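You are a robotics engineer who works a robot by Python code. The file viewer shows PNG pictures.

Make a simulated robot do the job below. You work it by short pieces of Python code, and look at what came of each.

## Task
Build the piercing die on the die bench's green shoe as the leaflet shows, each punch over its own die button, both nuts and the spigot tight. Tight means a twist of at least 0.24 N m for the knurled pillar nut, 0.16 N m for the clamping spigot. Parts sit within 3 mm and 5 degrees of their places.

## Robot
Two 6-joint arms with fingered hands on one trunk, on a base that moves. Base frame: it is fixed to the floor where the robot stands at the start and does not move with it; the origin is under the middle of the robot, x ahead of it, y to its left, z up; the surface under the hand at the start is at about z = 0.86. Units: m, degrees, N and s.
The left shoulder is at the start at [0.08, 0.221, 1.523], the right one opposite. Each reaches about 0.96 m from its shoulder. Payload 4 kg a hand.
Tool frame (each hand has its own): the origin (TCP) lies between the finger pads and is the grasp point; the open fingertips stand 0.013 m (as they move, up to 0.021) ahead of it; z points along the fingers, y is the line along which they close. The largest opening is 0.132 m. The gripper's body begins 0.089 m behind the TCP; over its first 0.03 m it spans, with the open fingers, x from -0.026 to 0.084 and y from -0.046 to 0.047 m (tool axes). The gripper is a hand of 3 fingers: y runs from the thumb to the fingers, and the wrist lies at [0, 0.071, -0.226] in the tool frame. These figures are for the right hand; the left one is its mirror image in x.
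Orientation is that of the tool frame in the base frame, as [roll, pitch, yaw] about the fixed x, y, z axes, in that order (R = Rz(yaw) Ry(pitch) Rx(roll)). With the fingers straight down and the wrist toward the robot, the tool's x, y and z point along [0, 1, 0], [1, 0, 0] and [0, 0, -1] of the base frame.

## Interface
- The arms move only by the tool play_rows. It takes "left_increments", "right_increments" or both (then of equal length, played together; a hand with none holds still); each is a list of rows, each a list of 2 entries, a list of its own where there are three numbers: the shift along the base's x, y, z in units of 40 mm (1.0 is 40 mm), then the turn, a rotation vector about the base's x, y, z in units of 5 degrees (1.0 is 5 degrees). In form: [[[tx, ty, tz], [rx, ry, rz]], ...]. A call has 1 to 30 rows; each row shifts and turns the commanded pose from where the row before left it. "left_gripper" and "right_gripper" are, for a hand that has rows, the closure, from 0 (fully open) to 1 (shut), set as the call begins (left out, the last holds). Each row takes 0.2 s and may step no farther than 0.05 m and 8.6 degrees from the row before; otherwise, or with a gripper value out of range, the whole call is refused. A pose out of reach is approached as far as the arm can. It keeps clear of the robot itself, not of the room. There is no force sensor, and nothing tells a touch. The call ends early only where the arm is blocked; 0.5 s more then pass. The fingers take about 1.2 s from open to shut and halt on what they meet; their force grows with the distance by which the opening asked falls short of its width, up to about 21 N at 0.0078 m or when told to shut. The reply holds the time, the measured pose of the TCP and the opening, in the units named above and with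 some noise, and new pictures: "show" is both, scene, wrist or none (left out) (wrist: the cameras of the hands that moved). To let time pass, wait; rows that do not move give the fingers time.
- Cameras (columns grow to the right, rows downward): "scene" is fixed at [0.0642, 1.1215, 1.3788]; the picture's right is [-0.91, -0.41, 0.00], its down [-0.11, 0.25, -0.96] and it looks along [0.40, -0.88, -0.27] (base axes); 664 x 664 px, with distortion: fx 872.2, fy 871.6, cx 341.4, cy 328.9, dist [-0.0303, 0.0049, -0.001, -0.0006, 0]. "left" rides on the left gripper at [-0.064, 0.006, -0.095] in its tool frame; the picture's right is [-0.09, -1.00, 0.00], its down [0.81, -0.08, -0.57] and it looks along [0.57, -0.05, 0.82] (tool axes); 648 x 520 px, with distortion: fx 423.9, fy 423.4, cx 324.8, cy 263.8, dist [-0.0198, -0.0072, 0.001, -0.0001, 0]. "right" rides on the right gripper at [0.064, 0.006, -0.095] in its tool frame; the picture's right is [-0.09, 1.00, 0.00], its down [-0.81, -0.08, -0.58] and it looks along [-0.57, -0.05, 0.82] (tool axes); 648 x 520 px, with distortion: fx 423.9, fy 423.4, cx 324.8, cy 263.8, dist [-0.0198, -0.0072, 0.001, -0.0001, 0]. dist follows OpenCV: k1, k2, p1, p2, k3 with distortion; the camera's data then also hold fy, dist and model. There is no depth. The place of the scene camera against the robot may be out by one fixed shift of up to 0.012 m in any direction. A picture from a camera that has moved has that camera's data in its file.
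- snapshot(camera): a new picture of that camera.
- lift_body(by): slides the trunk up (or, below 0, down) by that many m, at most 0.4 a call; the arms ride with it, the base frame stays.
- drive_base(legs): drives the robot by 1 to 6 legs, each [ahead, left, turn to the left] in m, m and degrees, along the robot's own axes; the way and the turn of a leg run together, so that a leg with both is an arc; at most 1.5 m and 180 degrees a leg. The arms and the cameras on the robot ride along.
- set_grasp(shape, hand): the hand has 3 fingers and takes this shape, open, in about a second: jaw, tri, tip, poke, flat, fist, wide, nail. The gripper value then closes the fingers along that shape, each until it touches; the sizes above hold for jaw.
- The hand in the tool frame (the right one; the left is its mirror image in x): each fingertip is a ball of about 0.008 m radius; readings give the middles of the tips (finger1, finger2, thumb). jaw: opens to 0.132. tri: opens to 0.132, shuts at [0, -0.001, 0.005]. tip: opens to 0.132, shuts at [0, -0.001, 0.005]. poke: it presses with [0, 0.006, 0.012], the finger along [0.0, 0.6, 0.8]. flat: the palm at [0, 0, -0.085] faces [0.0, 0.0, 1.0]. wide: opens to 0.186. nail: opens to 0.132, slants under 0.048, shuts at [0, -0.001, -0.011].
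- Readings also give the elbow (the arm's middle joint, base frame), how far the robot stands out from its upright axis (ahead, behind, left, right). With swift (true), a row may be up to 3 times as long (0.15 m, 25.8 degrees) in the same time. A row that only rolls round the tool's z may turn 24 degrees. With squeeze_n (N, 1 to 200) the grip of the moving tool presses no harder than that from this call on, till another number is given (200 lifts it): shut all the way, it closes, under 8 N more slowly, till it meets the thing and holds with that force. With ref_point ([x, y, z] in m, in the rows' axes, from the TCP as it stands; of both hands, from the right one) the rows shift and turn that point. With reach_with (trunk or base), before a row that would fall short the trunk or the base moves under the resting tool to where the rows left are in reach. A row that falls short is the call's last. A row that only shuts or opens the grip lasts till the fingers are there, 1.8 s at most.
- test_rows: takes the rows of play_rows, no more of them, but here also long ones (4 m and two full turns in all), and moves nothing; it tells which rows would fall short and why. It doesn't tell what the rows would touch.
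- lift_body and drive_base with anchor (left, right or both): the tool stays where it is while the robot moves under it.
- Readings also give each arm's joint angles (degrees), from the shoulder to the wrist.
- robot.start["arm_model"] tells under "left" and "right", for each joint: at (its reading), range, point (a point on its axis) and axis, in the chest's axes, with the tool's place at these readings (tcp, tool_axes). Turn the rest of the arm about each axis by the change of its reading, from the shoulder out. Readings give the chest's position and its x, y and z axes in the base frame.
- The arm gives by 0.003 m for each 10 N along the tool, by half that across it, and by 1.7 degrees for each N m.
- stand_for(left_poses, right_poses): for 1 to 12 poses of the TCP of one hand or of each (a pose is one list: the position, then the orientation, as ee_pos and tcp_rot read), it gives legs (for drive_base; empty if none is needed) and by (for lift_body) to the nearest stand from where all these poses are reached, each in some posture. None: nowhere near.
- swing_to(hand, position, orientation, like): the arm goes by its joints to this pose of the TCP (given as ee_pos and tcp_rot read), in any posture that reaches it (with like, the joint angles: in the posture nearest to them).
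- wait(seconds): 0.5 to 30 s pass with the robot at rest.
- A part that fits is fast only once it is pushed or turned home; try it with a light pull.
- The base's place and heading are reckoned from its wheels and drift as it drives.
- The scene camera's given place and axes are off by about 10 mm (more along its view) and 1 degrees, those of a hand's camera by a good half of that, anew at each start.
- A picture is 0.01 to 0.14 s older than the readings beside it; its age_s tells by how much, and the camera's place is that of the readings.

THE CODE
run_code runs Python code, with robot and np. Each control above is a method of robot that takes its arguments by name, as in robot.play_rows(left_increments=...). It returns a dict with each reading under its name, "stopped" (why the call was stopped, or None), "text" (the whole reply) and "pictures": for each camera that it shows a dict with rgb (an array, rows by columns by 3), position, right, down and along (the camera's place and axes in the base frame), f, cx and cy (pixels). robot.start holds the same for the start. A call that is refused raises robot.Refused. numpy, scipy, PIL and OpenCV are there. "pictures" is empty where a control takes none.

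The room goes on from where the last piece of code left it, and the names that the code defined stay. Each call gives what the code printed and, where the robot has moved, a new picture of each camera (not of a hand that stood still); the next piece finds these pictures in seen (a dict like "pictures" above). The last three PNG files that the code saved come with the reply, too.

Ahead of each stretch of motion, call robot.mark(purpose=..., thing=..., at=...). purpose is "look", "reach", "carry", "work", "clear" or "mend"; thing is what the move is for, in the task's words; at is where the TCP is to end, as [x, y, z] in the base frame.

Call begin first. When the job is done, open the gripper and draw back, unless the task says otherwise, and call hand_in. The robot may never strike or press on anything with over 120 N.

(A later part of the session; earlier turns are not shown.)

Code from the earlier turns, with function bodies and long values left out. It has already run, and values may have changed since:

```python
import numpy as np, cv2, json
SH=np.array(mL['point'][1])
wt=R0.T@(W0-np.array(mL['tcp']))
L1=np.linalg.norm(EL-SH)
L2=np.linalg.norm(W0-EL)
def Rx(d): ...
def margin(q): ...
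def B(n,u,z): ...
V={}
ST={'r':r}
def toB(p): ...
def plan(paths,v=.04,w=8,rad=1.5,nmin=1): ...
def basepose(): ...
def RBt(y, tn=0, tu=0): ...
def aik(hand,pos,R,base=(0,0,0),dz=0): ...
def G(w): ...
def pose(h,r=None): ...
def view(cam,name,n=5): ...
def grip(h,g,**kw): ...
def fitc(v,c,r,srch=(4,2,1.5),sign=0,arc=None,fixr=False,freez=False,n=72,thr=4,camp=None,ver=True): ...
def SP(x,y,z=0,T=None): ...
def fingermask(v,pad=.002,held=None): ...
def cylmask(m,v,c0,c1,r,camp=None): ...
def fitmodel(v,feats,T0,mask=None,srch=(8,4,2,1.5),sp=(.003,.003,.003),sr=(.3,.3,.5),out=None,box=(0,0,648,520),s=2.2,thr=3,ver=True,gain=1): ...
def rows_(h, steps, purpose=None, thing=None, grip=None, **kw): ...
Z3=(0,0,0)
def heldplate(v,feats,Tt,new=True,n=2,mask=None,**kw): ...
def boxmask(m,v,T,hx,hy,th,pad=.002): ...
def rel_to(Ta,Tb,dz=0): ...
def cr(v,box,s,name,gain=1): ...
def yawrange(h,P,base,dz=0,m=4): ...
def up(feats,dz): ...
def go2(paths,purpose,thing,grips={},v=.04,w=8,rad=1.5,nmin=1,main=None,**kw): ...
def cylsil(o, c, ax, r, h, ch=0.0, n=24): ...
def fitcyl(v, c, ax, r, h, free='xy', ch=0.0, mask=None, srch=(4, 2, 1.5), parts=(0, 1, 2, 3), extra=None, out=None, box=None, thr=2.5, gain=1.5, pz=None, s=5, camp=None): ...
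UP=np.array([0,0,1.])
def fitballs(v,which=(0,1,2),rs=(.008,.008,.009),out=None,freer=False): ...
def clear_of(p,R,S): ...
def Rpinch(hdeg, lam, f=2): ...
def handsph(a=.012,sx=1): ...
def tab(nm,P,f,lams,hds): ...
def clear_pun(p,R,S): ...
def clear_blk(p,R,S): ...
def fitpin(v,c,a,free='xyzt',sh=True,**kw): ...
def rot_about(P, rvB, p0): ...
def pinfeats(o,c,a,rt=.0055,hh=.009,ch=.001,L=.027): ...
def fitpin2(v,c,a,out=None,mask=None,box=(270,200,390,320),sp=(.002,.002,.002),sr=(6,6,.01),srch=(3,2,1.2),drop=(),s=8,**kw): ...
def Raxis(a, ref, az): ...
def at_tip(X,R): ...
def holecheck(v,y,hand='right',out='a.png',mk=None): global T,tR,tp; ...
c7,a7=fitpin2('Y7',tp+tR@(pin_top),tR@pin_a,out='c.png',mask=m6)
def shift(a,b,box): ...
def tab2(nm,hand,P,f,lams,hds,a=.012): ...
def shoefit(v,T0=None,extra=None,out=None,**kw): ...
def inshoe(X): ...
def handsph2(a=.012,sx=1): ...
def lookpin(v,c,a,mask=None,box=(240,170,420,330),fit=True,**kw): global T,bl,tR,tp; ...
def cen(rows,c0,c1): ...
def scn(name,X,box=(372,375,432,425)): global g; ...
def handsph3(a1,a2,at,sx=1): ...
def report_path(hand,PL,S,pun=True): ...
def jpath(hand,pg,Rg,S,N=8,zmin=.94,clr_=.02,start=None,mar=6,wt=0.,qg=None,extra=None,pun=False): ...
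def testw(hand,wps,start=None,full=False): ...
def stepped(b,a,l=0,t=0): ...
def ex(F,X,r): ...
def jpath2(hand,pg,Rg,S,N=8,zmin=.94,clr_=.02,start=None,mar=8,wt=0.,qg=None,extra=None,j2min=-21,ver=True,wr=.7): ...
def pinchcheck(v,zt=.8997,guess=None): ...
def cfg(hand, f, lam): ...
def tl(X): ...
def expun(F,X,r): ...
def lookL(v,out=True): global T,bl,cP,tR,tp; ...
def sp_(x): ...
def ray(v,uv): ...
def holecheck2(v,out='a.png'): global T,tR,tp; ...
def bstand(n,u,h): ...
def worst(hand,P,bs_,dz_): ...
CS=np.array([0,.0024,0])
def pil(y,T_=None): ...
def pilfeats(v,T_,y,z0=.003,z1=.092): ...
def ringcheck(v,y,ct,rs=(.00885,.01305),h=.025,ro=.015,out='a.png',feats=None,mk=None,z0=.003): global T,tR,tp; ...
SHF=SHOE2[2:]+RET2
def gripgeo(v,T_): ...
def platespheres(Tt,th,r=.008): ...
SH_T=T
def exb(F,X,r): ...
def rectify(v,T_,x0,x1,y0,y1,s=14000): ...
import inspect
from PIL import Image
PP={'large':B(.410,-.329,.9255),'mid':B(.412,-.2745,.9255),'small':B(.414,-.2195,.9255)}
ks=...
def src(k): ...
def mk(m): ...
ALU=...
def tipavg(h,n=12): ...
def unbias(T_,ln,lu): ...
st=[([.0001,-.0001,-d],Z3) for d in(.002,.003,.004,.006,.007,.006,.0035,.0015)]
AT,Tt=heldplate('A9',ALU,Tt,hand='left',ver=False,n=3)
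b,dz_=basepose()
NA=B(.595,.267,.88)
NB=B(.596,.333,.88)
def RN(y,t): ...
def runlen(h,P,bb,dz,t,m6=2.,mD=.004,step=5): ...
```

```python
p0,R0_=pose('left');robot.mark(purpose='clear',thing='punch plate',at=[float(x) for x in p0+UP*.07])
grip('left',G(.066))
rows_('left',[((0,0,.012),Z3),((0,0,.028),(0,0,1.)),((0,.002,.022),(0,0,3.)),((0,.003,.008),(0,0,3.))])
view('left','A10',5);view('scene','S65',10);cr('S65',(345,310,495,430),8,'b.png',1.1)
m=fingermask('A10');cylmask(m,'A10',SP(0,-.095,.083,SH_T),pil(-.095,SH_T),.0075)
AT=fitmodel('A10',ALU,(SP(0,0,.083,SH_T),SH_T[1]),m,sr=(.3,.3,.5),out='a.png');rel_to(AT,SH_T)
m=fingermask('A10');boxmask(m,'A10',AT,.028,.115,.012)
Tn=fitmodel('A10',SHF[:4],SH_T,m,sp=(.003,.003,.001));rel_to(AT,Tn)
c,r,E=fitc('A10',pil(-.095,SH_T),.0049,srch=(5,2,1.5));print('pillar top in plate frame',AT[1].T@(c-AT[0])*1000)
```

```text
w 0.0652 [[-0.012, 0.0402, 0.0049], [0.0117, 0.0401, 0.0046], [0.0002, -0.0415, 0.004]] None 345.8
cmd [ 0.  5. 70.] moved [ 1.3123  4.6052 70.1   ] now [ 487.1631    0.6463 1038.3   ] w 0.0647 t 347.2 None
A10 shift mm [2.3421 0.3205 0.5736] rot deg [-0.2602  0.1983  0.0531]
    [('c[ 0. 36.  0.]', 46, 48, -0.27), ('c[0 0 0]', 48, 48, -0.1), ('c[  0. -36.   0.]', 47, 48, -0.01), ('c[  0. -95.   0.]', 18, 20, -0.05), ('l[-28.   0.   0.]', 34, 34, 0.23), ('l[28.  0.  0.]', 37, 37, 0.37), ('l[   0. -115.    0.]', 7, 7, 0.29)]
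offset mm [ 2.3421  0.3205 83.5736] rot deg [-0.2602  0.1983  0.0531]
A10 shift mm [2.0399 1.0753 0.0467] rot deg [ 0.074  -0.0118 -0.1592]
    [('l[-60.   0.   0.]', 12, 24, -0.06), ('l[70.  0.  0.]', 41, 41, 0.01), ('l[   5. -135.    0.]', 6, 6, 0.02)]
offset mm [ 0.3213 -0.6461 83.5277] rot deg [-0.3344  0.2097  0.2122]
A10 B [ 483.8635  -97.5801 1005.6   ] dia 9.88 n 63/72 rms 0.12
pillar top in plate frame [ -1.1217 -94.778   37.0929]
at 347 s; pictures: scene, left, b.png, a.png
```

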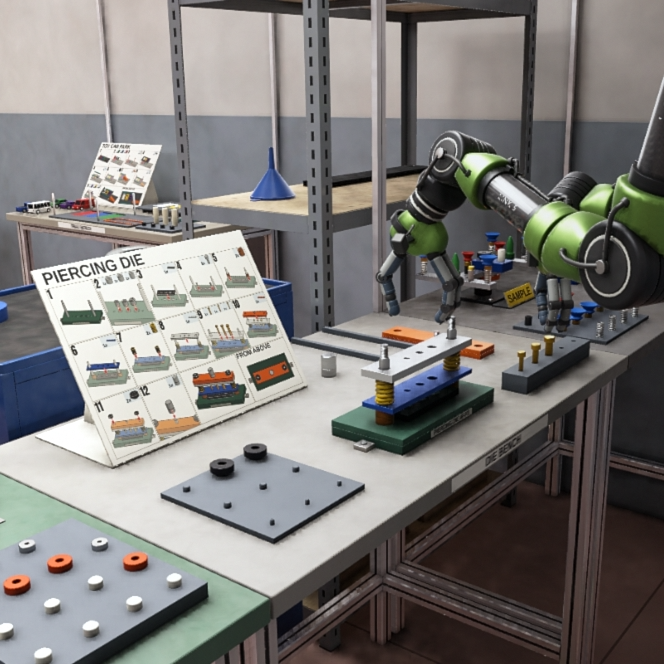

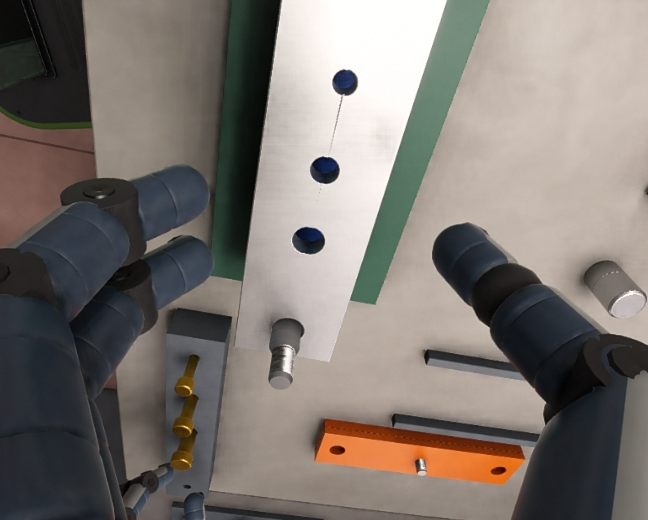

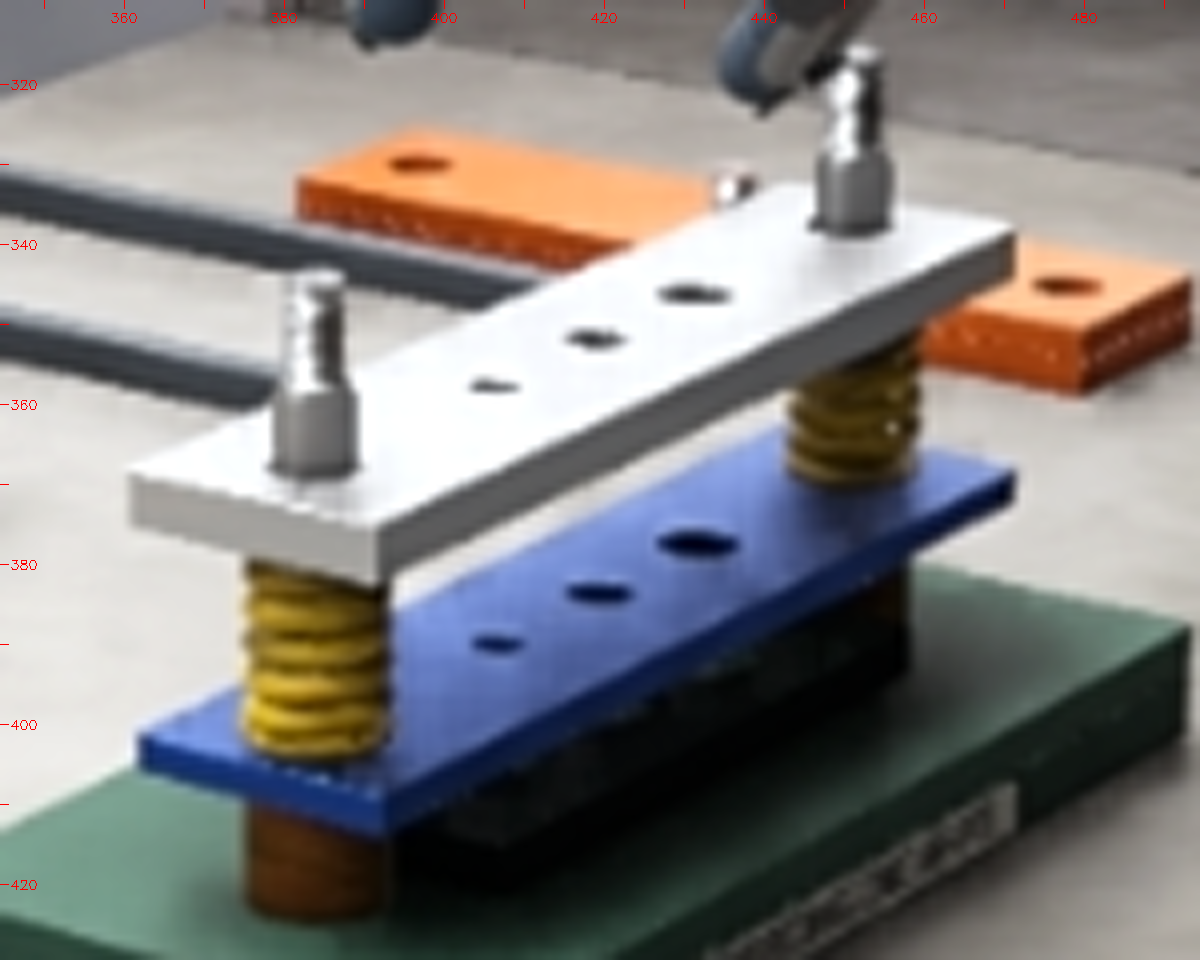

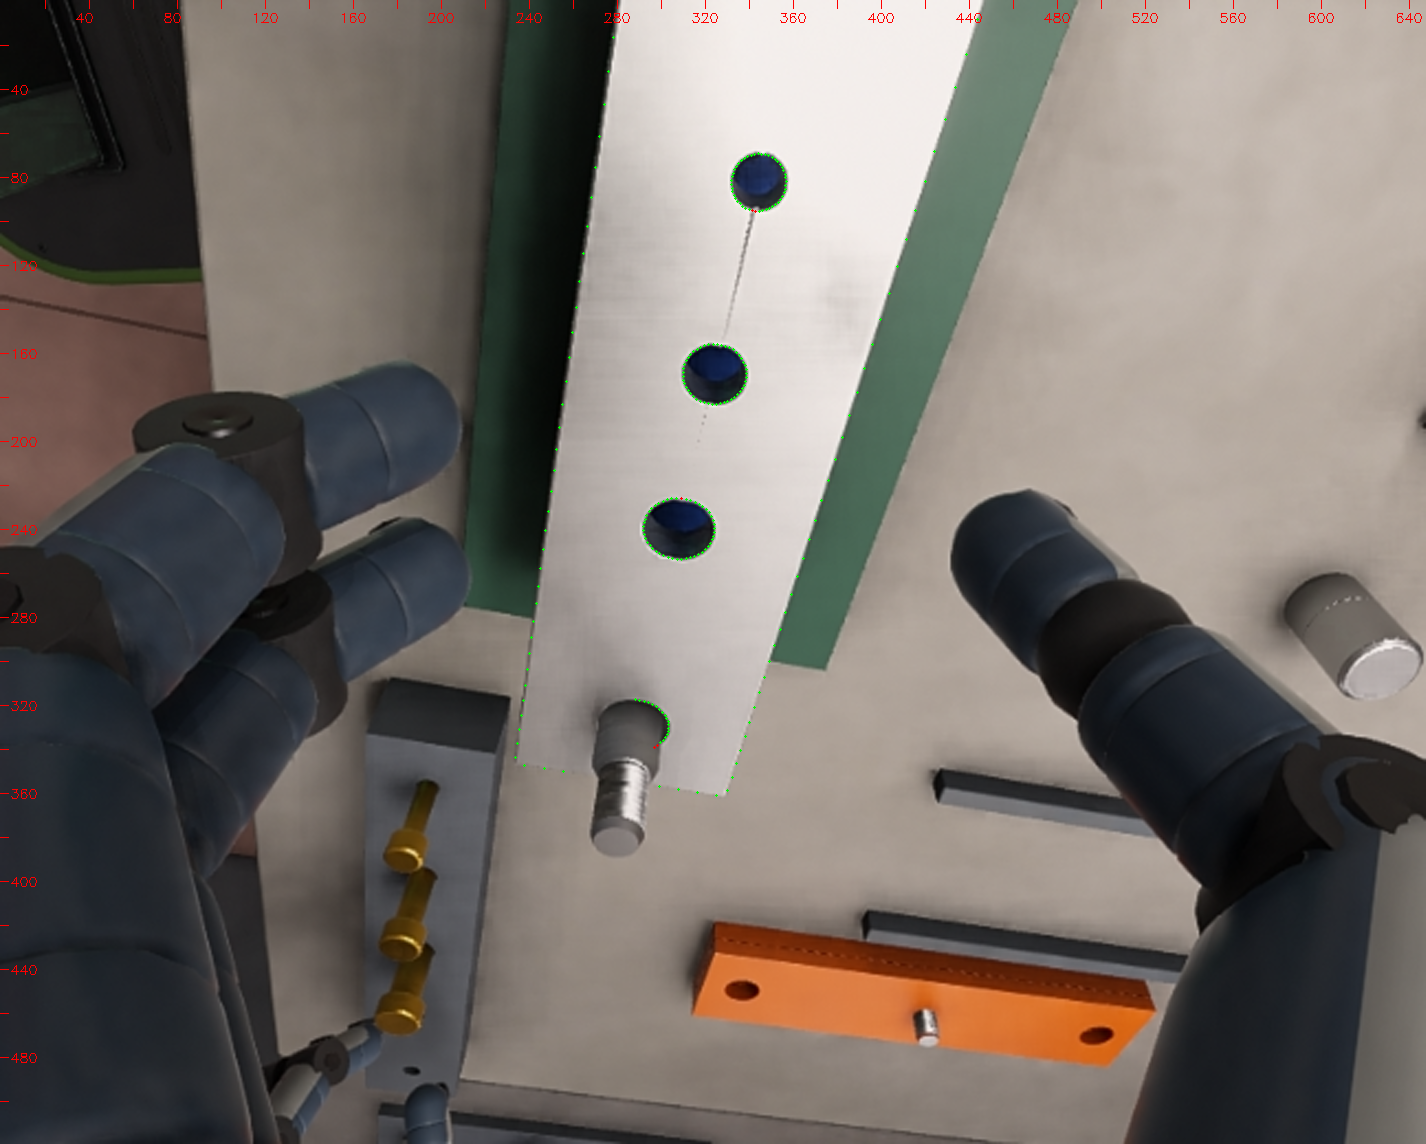

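```python
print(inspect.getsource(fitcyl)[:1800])
view('right','p1',6);cr('p1',(270,130,390,250),8,'a.png',1.0)
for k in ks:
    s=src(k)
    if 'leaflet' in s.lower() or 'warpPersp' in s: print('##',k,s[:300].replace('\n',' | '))
print(list(V.keys()))
```

```text
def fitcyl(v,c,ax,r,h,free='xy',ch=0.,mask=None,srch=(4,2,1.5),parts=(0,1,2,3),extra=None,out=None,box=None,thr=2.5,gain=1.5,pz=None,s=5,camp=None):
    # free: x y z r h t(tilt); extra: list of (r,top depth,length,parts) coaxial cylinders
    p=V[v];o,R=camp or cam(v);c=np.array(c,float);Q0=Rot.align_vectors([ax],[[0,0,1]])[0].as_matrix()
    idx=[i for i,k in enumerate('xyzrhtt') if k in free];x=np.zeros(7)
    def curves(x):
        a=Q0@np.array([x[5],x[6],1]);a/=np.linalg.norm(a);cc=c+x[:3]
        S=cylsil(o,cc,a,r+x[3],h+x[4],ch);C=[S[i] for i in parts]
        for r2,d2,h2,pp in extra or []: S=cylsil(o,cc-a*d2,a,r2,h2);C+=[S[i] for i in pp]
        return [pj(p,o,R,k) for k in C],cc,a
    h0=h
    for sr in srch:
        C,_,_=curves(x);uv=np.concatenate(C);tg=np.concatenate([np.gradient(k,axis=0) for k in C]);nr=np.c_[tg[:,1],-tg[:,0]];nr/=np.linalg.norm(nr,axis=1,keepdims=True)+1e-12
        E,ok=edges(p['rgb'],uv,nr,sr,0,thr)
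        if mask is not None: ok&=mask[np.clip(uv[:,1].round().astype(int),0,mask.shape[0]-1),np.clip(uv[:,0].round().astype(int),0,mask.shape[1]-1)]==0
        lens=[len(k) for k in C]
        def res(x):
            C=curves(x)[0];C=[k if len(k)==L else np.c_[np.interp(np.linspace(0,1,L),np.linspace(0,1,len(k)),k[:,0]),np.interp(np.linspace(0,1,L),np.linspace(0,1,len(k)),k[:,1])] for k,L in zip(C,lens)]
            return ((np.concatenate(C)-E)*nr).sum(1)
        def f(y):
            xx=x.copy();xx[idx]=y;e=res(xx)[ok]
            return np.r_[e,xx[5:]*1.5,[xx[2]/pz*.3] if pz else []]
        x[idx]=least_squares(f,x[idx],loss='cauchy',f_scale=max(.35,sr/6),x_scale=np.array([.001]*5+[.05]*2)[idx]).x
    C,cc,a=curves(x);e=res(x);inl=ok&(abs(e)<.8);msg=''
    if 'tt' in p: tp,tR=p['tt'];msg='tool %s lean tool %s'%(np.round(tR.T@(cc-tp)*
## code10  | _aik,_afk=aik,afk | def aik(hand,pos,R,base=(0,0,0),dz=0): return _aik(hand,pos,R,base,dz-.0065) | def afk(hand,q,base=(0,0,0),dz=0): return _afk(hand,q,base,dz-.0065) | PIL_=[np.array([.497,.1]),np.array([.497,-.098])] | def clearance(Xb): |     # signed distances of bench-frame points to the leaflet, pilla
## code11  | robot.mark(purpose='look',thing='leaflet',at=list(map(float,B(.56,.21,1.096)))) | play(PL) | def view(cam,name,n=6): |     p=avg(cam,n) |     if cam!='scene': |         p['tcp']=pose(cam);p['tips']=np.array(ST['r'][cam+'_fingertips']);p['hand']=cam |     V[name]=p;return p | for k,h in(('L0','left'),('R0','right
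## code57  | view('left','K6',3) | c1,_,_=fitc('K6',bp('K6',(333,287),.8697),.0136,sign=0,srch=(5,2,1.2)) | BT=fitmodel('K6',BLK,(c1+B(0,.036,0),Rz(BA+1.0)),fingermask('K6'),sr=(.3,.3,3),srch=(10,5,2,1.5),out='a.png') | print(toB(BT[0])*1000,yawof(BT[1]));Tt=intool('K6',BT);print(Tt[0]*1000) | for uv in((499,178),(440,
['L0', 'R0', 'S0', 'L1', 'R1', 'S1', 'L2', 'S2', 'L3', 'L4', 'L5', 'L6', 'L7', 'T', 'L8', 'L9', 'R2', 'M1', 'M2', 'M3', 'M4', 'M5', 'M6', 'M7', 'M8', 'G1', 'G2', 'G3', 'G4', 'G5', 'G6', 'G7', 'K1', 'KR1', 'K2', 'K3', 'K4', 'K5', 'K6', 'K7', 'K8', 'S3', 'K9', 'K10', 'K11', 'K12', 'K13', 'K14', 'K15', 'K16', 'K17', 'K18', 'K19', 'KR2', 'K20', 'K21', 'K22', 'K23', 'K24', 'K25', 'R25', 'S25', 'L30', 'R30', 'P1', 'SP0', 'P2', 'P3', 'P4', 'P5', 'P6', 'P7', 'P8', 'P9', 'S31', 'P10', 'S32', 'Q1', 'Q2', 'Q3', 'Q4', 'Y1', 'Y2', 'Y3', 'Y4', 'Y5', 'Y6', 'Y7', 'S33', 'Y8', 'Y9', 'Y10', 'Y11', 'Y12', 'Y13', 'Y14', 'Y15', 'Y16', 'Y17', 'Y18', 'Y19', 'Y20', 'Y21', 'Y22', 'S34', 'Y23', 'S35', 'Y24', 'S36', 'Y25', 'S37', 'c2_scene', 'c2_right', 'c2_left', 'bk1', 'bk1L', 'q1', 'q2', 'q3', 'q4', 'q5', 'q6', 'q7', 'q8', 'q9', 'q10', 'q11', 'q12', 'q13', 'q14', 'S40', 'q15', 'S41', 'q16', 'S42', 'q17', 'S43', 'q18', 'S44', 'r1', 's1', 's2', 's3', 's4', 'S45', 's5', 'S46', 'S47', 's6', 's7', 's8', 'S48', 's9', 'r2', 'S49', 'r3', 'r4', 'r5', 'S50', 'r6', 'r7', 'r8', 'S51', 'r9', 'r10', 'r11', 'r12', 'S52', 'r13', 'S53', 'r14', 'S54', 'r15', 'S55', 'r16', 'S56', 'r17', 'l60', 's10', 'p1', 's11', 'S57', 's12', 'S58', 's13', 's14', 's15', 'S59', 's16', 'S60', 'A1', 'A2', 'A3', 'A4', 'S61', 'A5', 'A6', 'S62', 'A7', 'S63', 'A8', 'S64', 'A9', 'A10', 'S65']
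at 347 s; pictures: a.png
```

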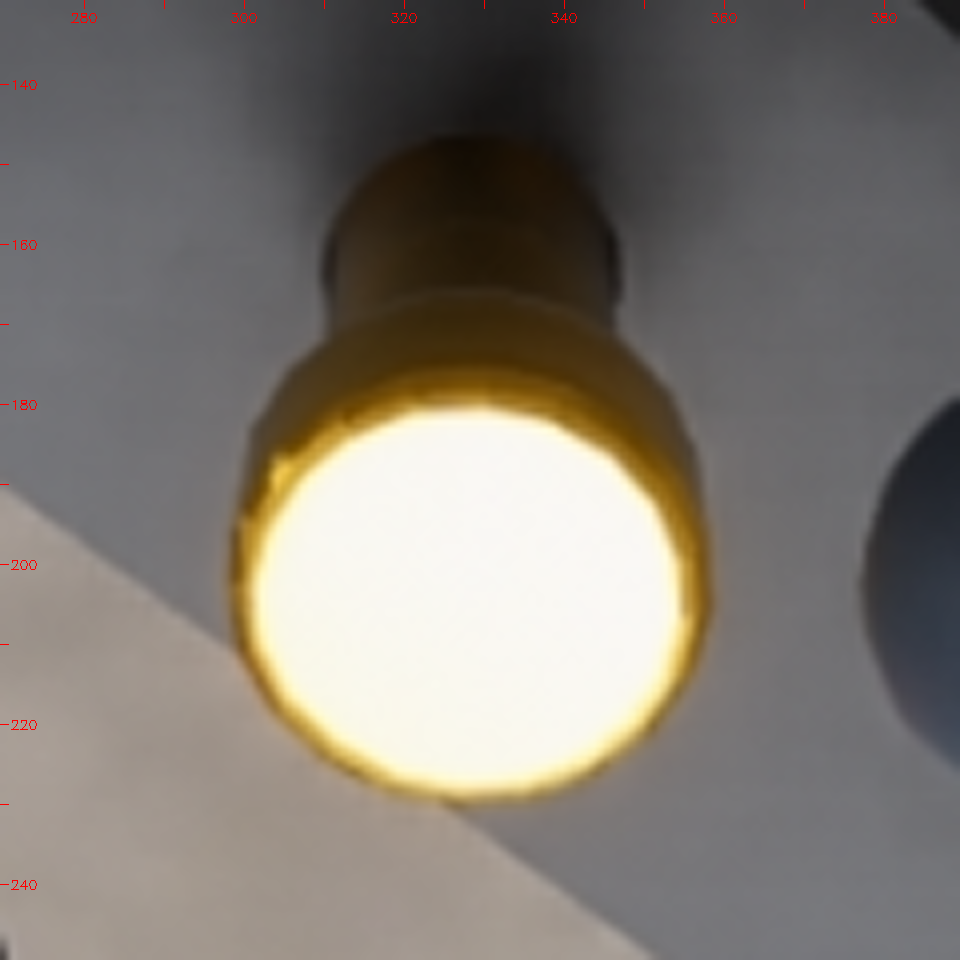

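```python
cP,aP=fitcyl('p1',PP['large'],UP,.010,.010,free='xyzh',ch=.001,extra=[(.007,.012,.022,(1,2))],out='a.png',pz=.002,srch=(6,3,1.5))
Image.fromarray(cv2.resize(V['L0']['rgb'].astype(np.uint8),None,fx=2.4,fy=2.4,interpolation=cv2.INTER_CUBIC)).save('b.png')
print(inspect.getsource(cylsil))
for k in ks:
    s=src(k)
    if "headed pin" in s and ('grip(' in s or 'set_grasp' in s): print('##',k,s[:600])
```

```text
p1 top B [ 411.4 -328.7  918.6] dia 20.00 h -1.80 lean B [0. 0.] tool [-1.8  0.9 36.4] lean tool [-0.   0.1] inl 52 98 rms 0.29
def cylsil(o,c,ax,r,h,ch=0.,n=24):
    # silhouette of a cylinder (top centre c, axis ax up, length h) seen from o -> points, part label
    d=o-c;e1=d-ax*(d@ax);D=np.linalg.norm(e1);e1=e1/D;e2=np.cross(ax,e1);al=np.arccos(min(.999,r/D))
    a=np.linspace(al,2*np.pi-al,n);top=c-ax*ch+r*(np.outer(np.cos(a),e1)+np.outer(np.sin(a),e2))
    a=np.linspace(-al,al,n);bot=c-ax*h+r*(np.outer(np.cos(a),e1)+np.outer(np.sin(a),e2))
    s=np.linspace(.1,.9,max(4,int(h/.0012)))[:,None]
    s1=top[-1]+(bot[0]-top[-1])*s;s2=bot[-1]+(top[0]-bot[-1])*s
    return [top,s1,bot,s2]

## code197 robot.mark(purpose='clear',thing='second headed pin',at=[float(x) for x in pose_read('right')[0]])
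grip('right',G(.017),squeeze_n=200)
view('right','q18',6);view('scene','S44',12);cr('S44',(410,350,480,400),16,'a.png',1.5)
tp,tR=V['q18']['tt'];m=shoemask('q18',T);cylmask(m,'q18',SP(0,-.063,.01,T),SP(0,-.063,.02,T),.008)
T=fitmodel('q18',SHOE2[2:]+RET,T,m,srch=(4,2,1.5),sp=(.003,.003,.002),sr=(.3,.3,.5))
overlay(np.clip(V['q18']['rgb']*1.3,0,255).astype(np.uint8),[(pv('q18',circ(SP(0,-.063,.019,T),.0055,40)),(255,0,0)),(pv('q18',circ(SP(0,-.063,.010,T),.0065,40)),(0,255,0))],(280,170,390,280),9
at 347 s; pictures: a.png, b.png
```

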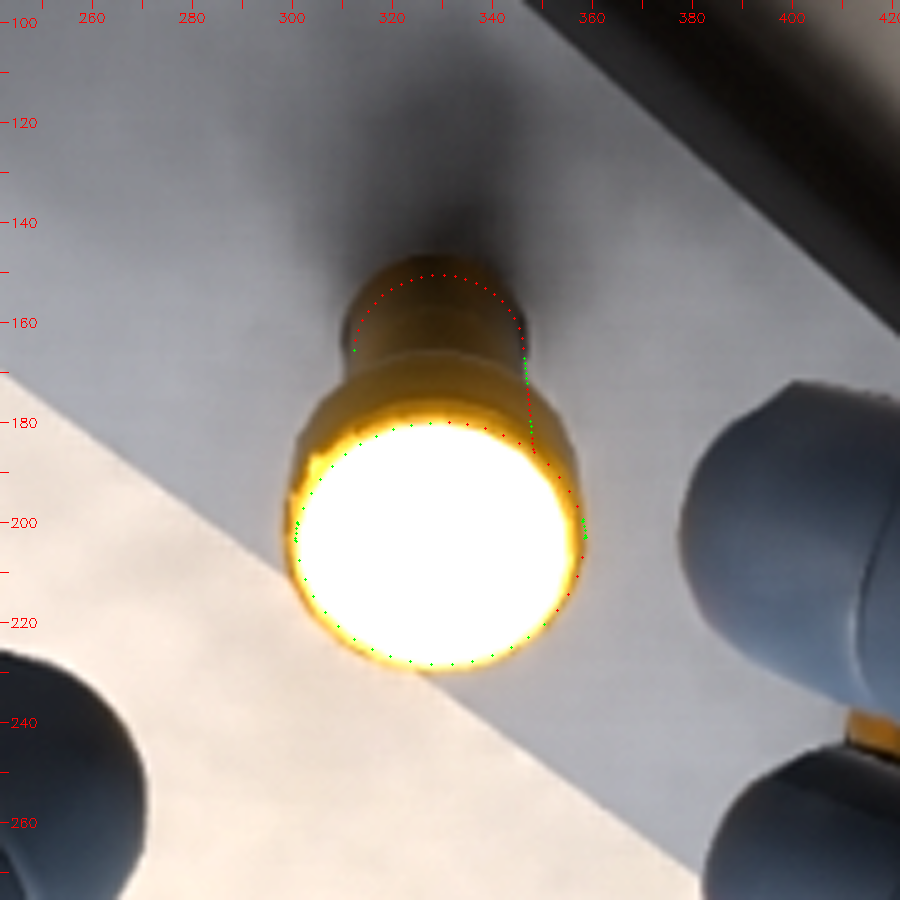

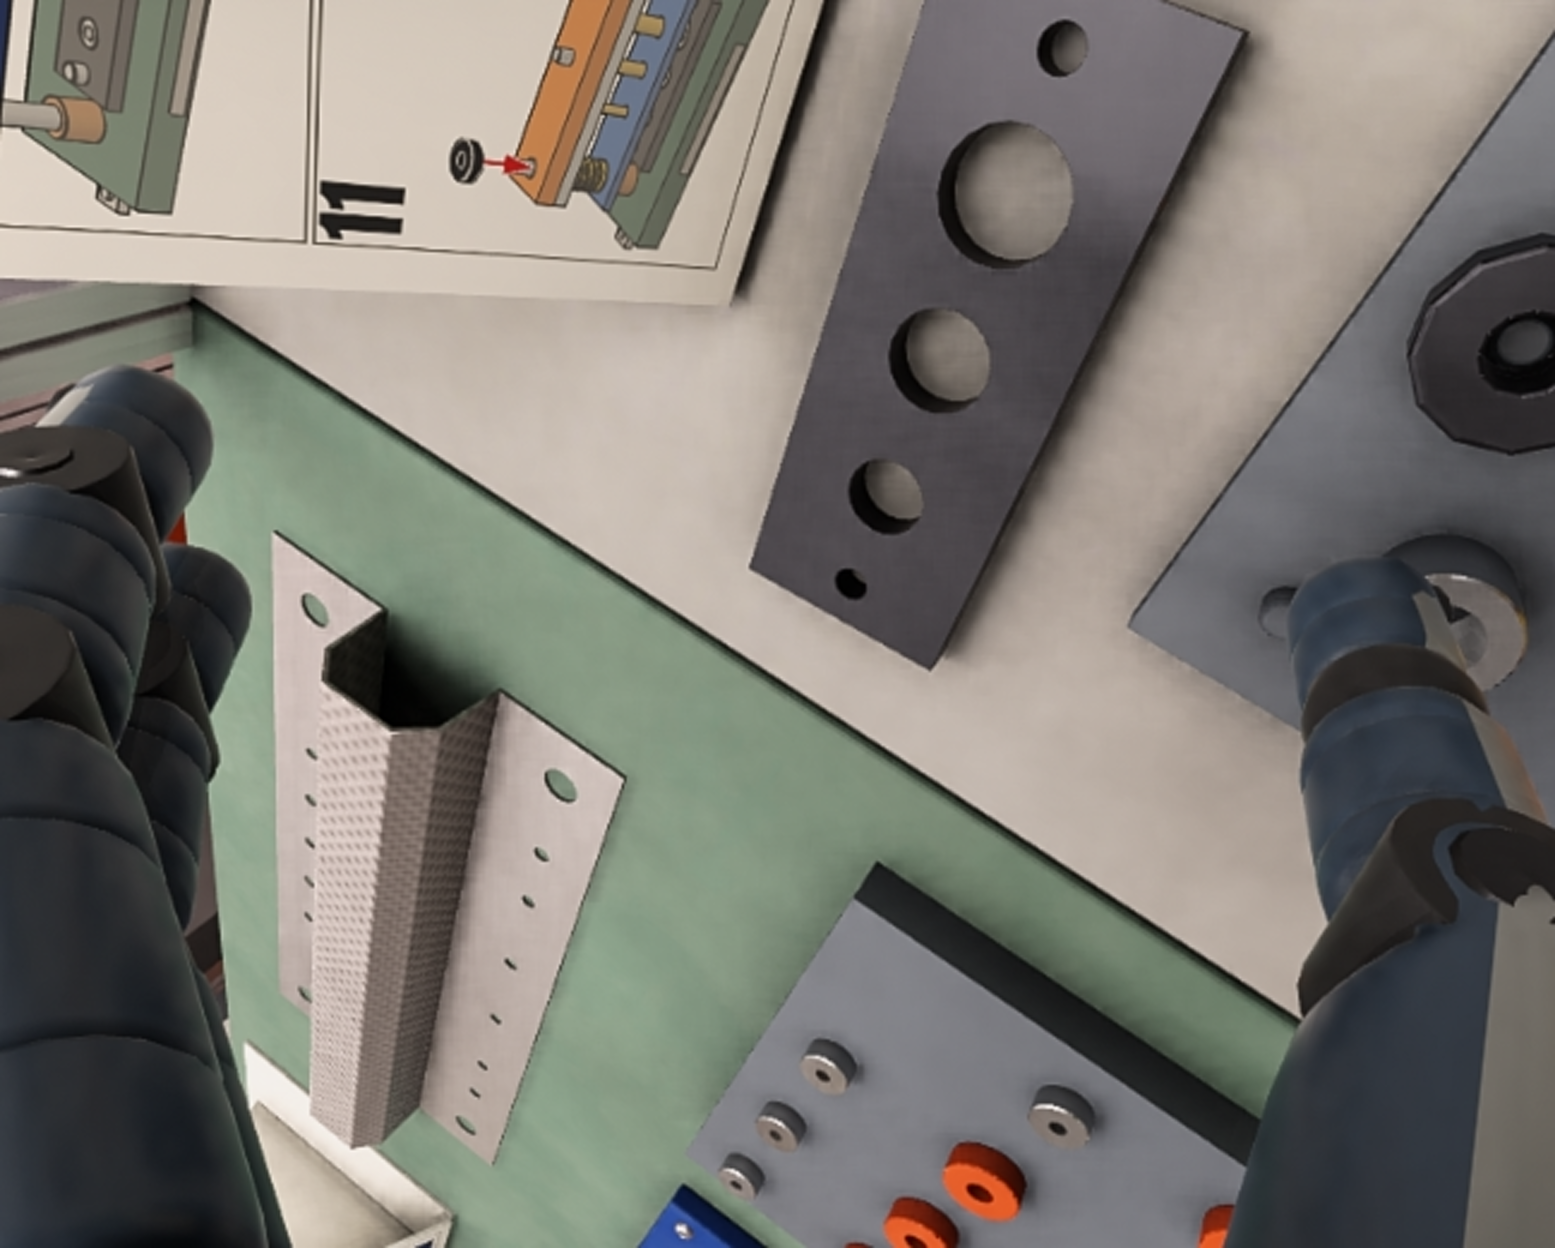

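```python
c,r,E=fitc('p1',PP['large'],.009,sign=-1,srch=(6,3,1.5))
cP,aP=fitcyl('p1',c,UP,.010,.010,free='xyrh',ch=.001,out='a.png',srch=(1.5,1.2),gain=1.3)
ims=[cv2.resize(V[v]['rgb'].astype(np.uint8),None,fx=1.2,fy=1.2,interpolation=cv2.INTER_CUBIC) for v in('R0','L1','R1','L2')]
Image.fromarray(np.vstack([np.hstack(ims[:2]),np.hstack(ims[2:])])).save('b.png')
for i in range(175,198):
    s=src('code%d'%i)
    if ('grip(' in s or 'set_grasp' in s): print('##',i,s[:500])
```

```text
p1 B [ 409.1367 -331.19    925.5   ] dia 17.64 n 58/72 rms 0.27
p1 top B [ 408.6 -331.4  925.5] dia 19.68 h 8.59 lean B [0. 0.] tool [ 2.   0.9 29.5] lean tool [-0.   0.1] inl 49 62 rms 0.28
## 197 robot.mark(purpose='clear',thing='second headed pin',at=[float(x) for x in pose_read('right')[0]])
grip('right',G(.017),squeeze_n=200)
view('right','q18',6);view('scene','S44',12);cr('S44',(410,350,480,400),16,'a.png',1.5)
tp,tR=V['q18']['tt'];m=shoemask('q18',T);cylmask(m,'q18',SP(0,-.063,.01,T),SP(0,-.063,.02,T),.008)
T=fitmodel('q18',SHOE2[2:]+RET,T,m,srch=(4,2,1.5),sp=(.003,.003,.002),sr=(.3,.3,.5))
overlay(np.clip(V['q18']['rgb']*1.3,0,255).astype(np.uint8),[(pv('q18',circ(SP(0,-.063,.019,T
at 347 s; pictures: a.png, b.png
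```

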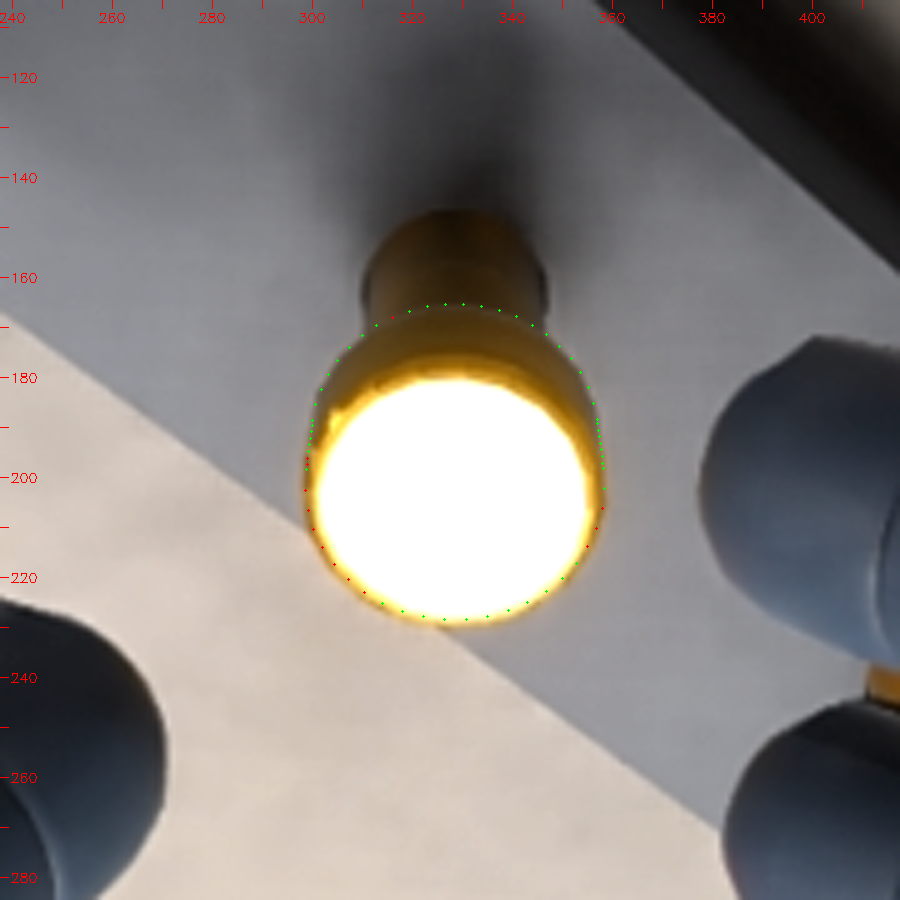

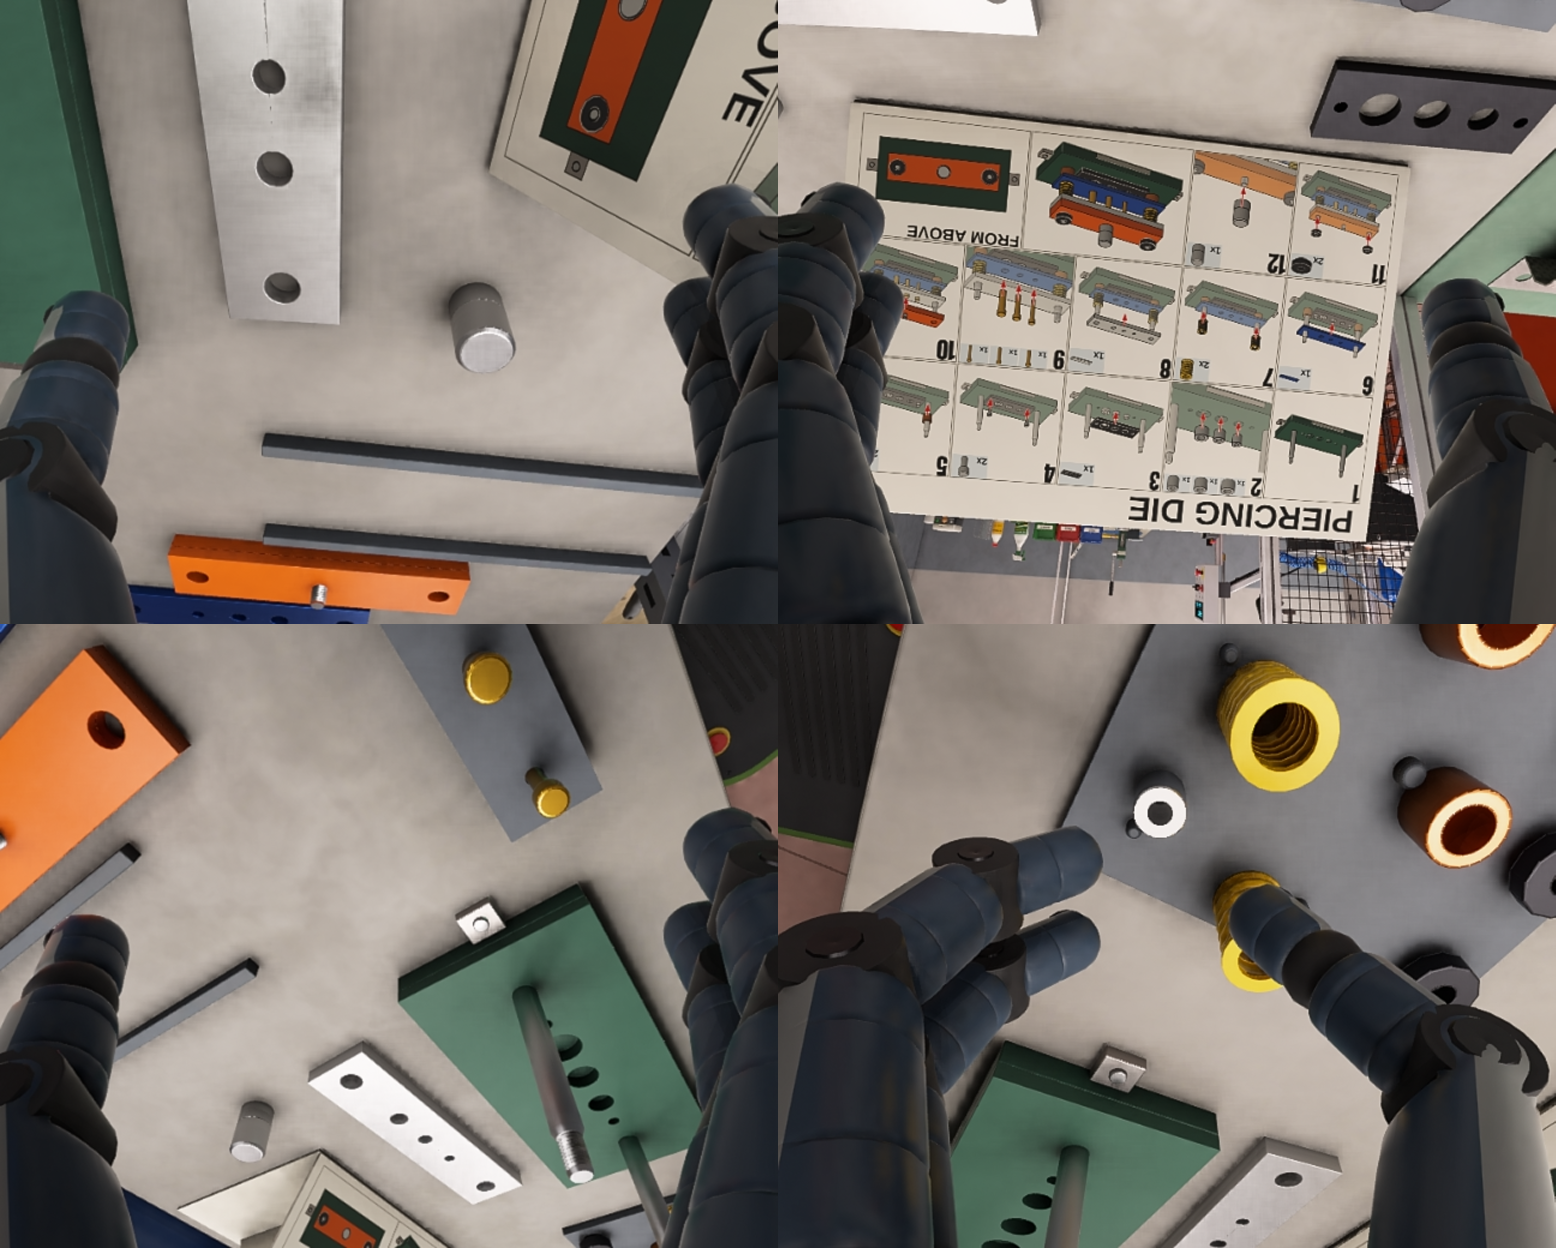

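```python
tp,tR=V['p1']['tt'];RP=RBt(224);cL=(c+cP)/2+B(.0002,.0002,0);cL[2]=.925
tgR=cL-RP@np.array([0,.0023,0])-UP*.0008
WR=[(tgR+UP*.014,RP),(tgR,RP)]
RNt=RBt(343);tgL=NA-RNt@CS+UP*.024
p0,R0_=pose('left')
WL=[(B(.497,.09,1.046),RBt(293)),(B(.56,.22,1.0),RBt(326)),(tgL+B(-.004,-.005,.03),RBt(340)),(tgL,RNt)]
PL=plan({'left':WL,'right':WR},.04,8,1.2);report_path('left',PL,handsph2(.035,-1),False)
go2({'left':WL,'right':WR},'reach','large punch',grips={'left':G(.041)},v=.04,rad=1.2,main='right')
view('right','p2',4);view('left','n1',5);tp,tR=V['p2']['tt']
c2,r2,E=fitc('p2',cL,.0088,sign=-1,srch=(8,4,1.5));print(tR.T@(c2-tp)*1000);cr('p2',(230,130,430,330),5,'a.png',1.0)
```

```text
left 11 margins [21, 22, 25, 29, 33, 34, 34, 35, 37, 40, 43, 45] end [ -9.  28.   0.  53. -40. -70. -99.]
right 11 margins [28, 28, 28, 29, 30, 30, 31, 31, 32, 32, 33, 33] end [  19.  -22.    0.  114.  -27.  -62. -134.]
pil [77, 66, 42, 27, 15, 21, 44, 70, 94, 115, 129, 131]
zmin [1.023, 1.025, 1.028, 1.027, 1.021, 1.01, 0.999, 0.984, 0.961, 0.93, 0.904, 0.89]
max joint step [ 4.  4.  0. 11.  2.  3.  8.] j6 [-77. -78. -80. -81. -81. -81. -81. -80. -78. -75. -72. -70.]
left B [0.5924 0.2702 0.9039] byaw 343.07 z [-0.0019  0.0041 -1.    ] w 0.0411 [-9.1, 27.4, 0.0, 52.6, -40.3, -69.8, -98.6]
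right B [ 0.4111 -0.3331  0.9238] byaw 224.05 z [-0.0004 -0.0006 -1.    ] w 0.0306 [18.7, -22.2, 0.0, 113.3, -27.6, -60.9, -134.0]
t 350.0 stopped None base [-0.0115, -0.0525, -1.0] chest z 1.5421
  err mm [-3.2754  0.8607 -0.0742] deg [0.2551 0.0557 0.0662]
  err mm [ 0.4242 -0.3357 -0.4469] deg [-0.0293  0.0323  0.0454]
p2 B [ 410.1313 -330.0236  925.    ] dia 17.76 n 44/72 rms 0.25
[-1.4403  2.8624 -1.2484]
at 350 s; pictures: scene, right, left, a.png
```

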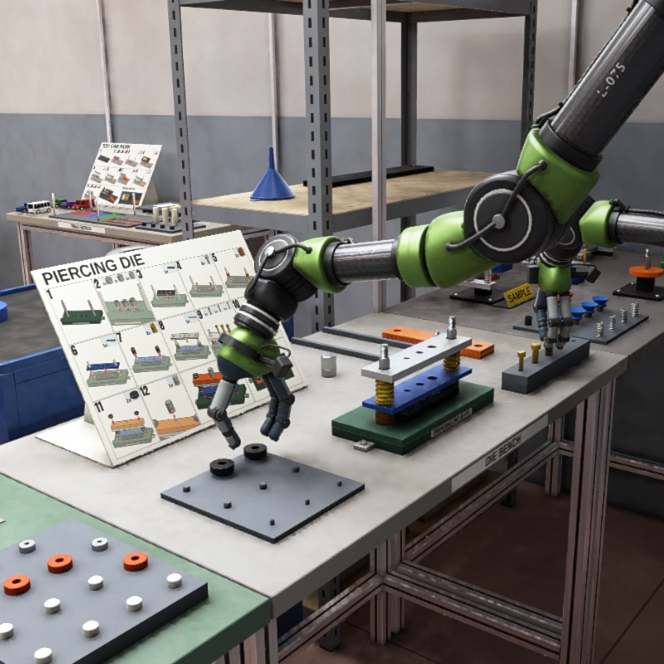

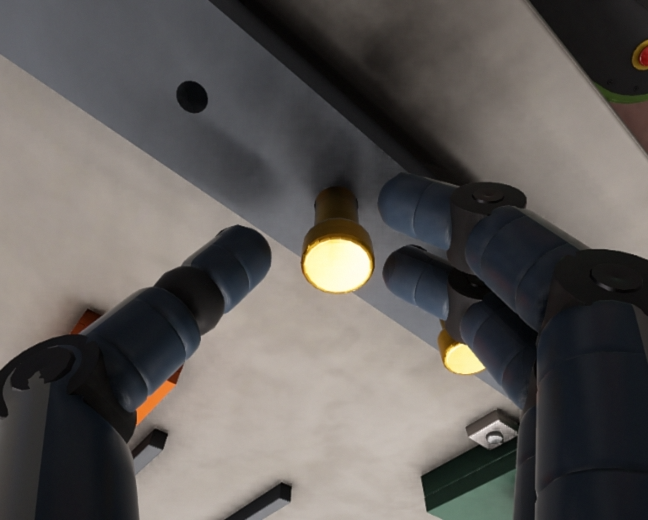

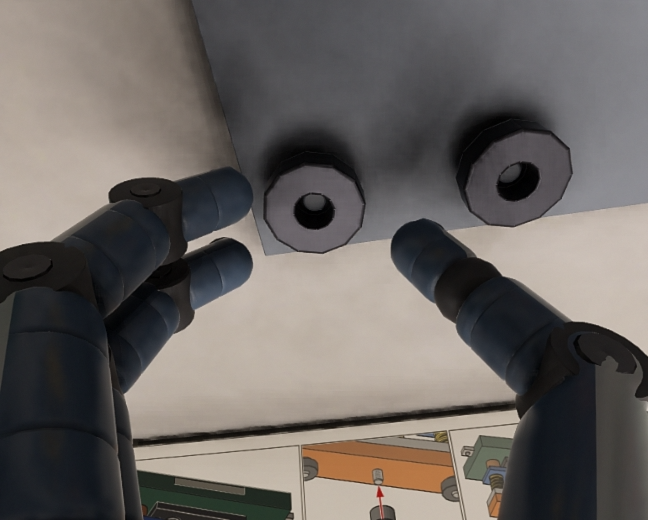

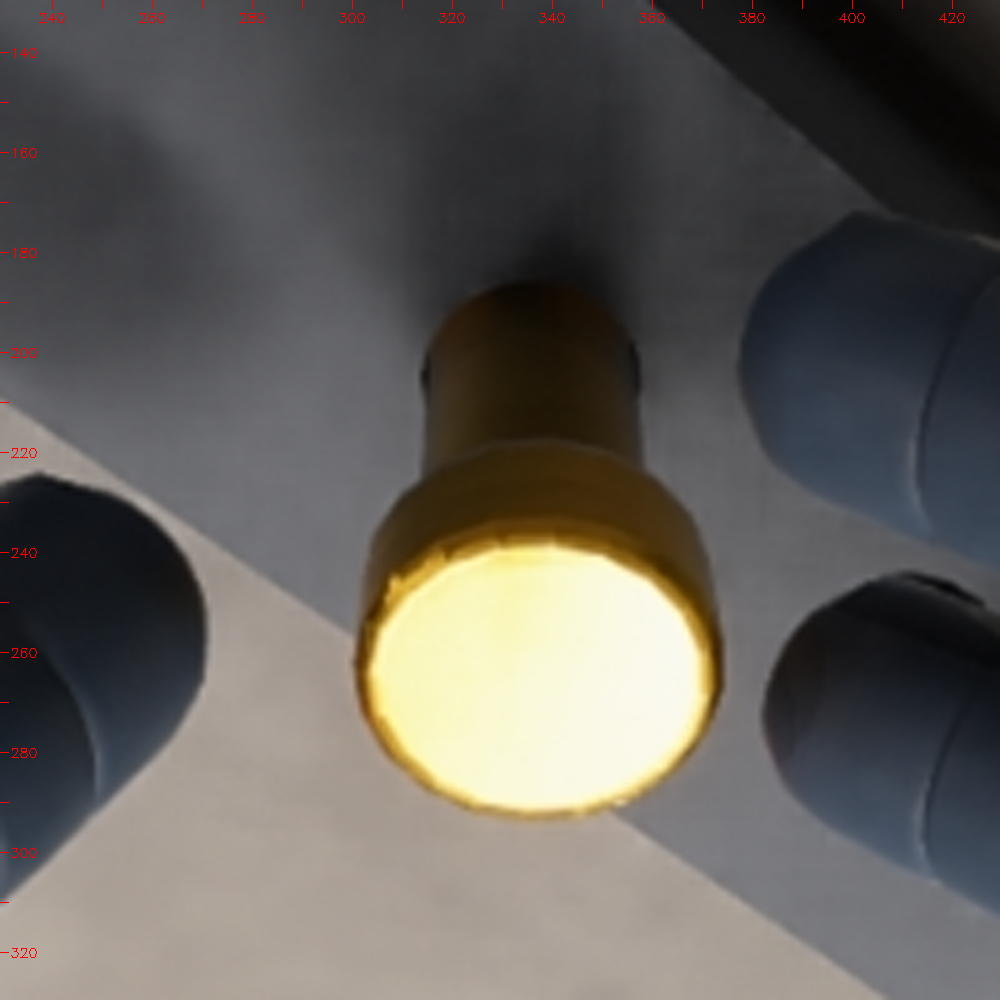

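```python
robot.mark(purpose='reach',thing='large punch',at=[float(x) for x in pose('right')[0]])
rows_('right',[(toB(tR@np.array([-.0006,.0003,.0004])),Z3),(Z3,Z3),(Z3,Z3)],grip=1,squeeze_n=9)
view('right','p3',4);tp,tR=V['p3']['tt'];print(ST['r']['right_fingertips'])
c2,r2,E=fitc('p3',tp+tR@np.array([0,.0023,-.001]),.0089,sign=-1,srch=(8,4,1.5),freez=True);print(tR.T@(c2-tp)*1000);cr('p3',(230,130,430,330),5,'a.png',1.3)
```

```text
cmd [ 0.2225  0.6325 -0.4005] moved [ 1.0329  1.7729 -0.2   ] now [ 410.8076 -332.6528  922.9   ] w 0.011 t 351.7 None
[[0.0123, 0.0122, 0.0047], [-0.0123, 0.0137, 0.0048], [0.0006, -0.0141, 0.0047]]
p3 B [ 411.1723 -329.106   924.3909] dia 17.80 n 42/72 rms 0.35
[-2.3385  1.5526 -1.4522]
at 352 s; pictures: scene, right, a.png
```

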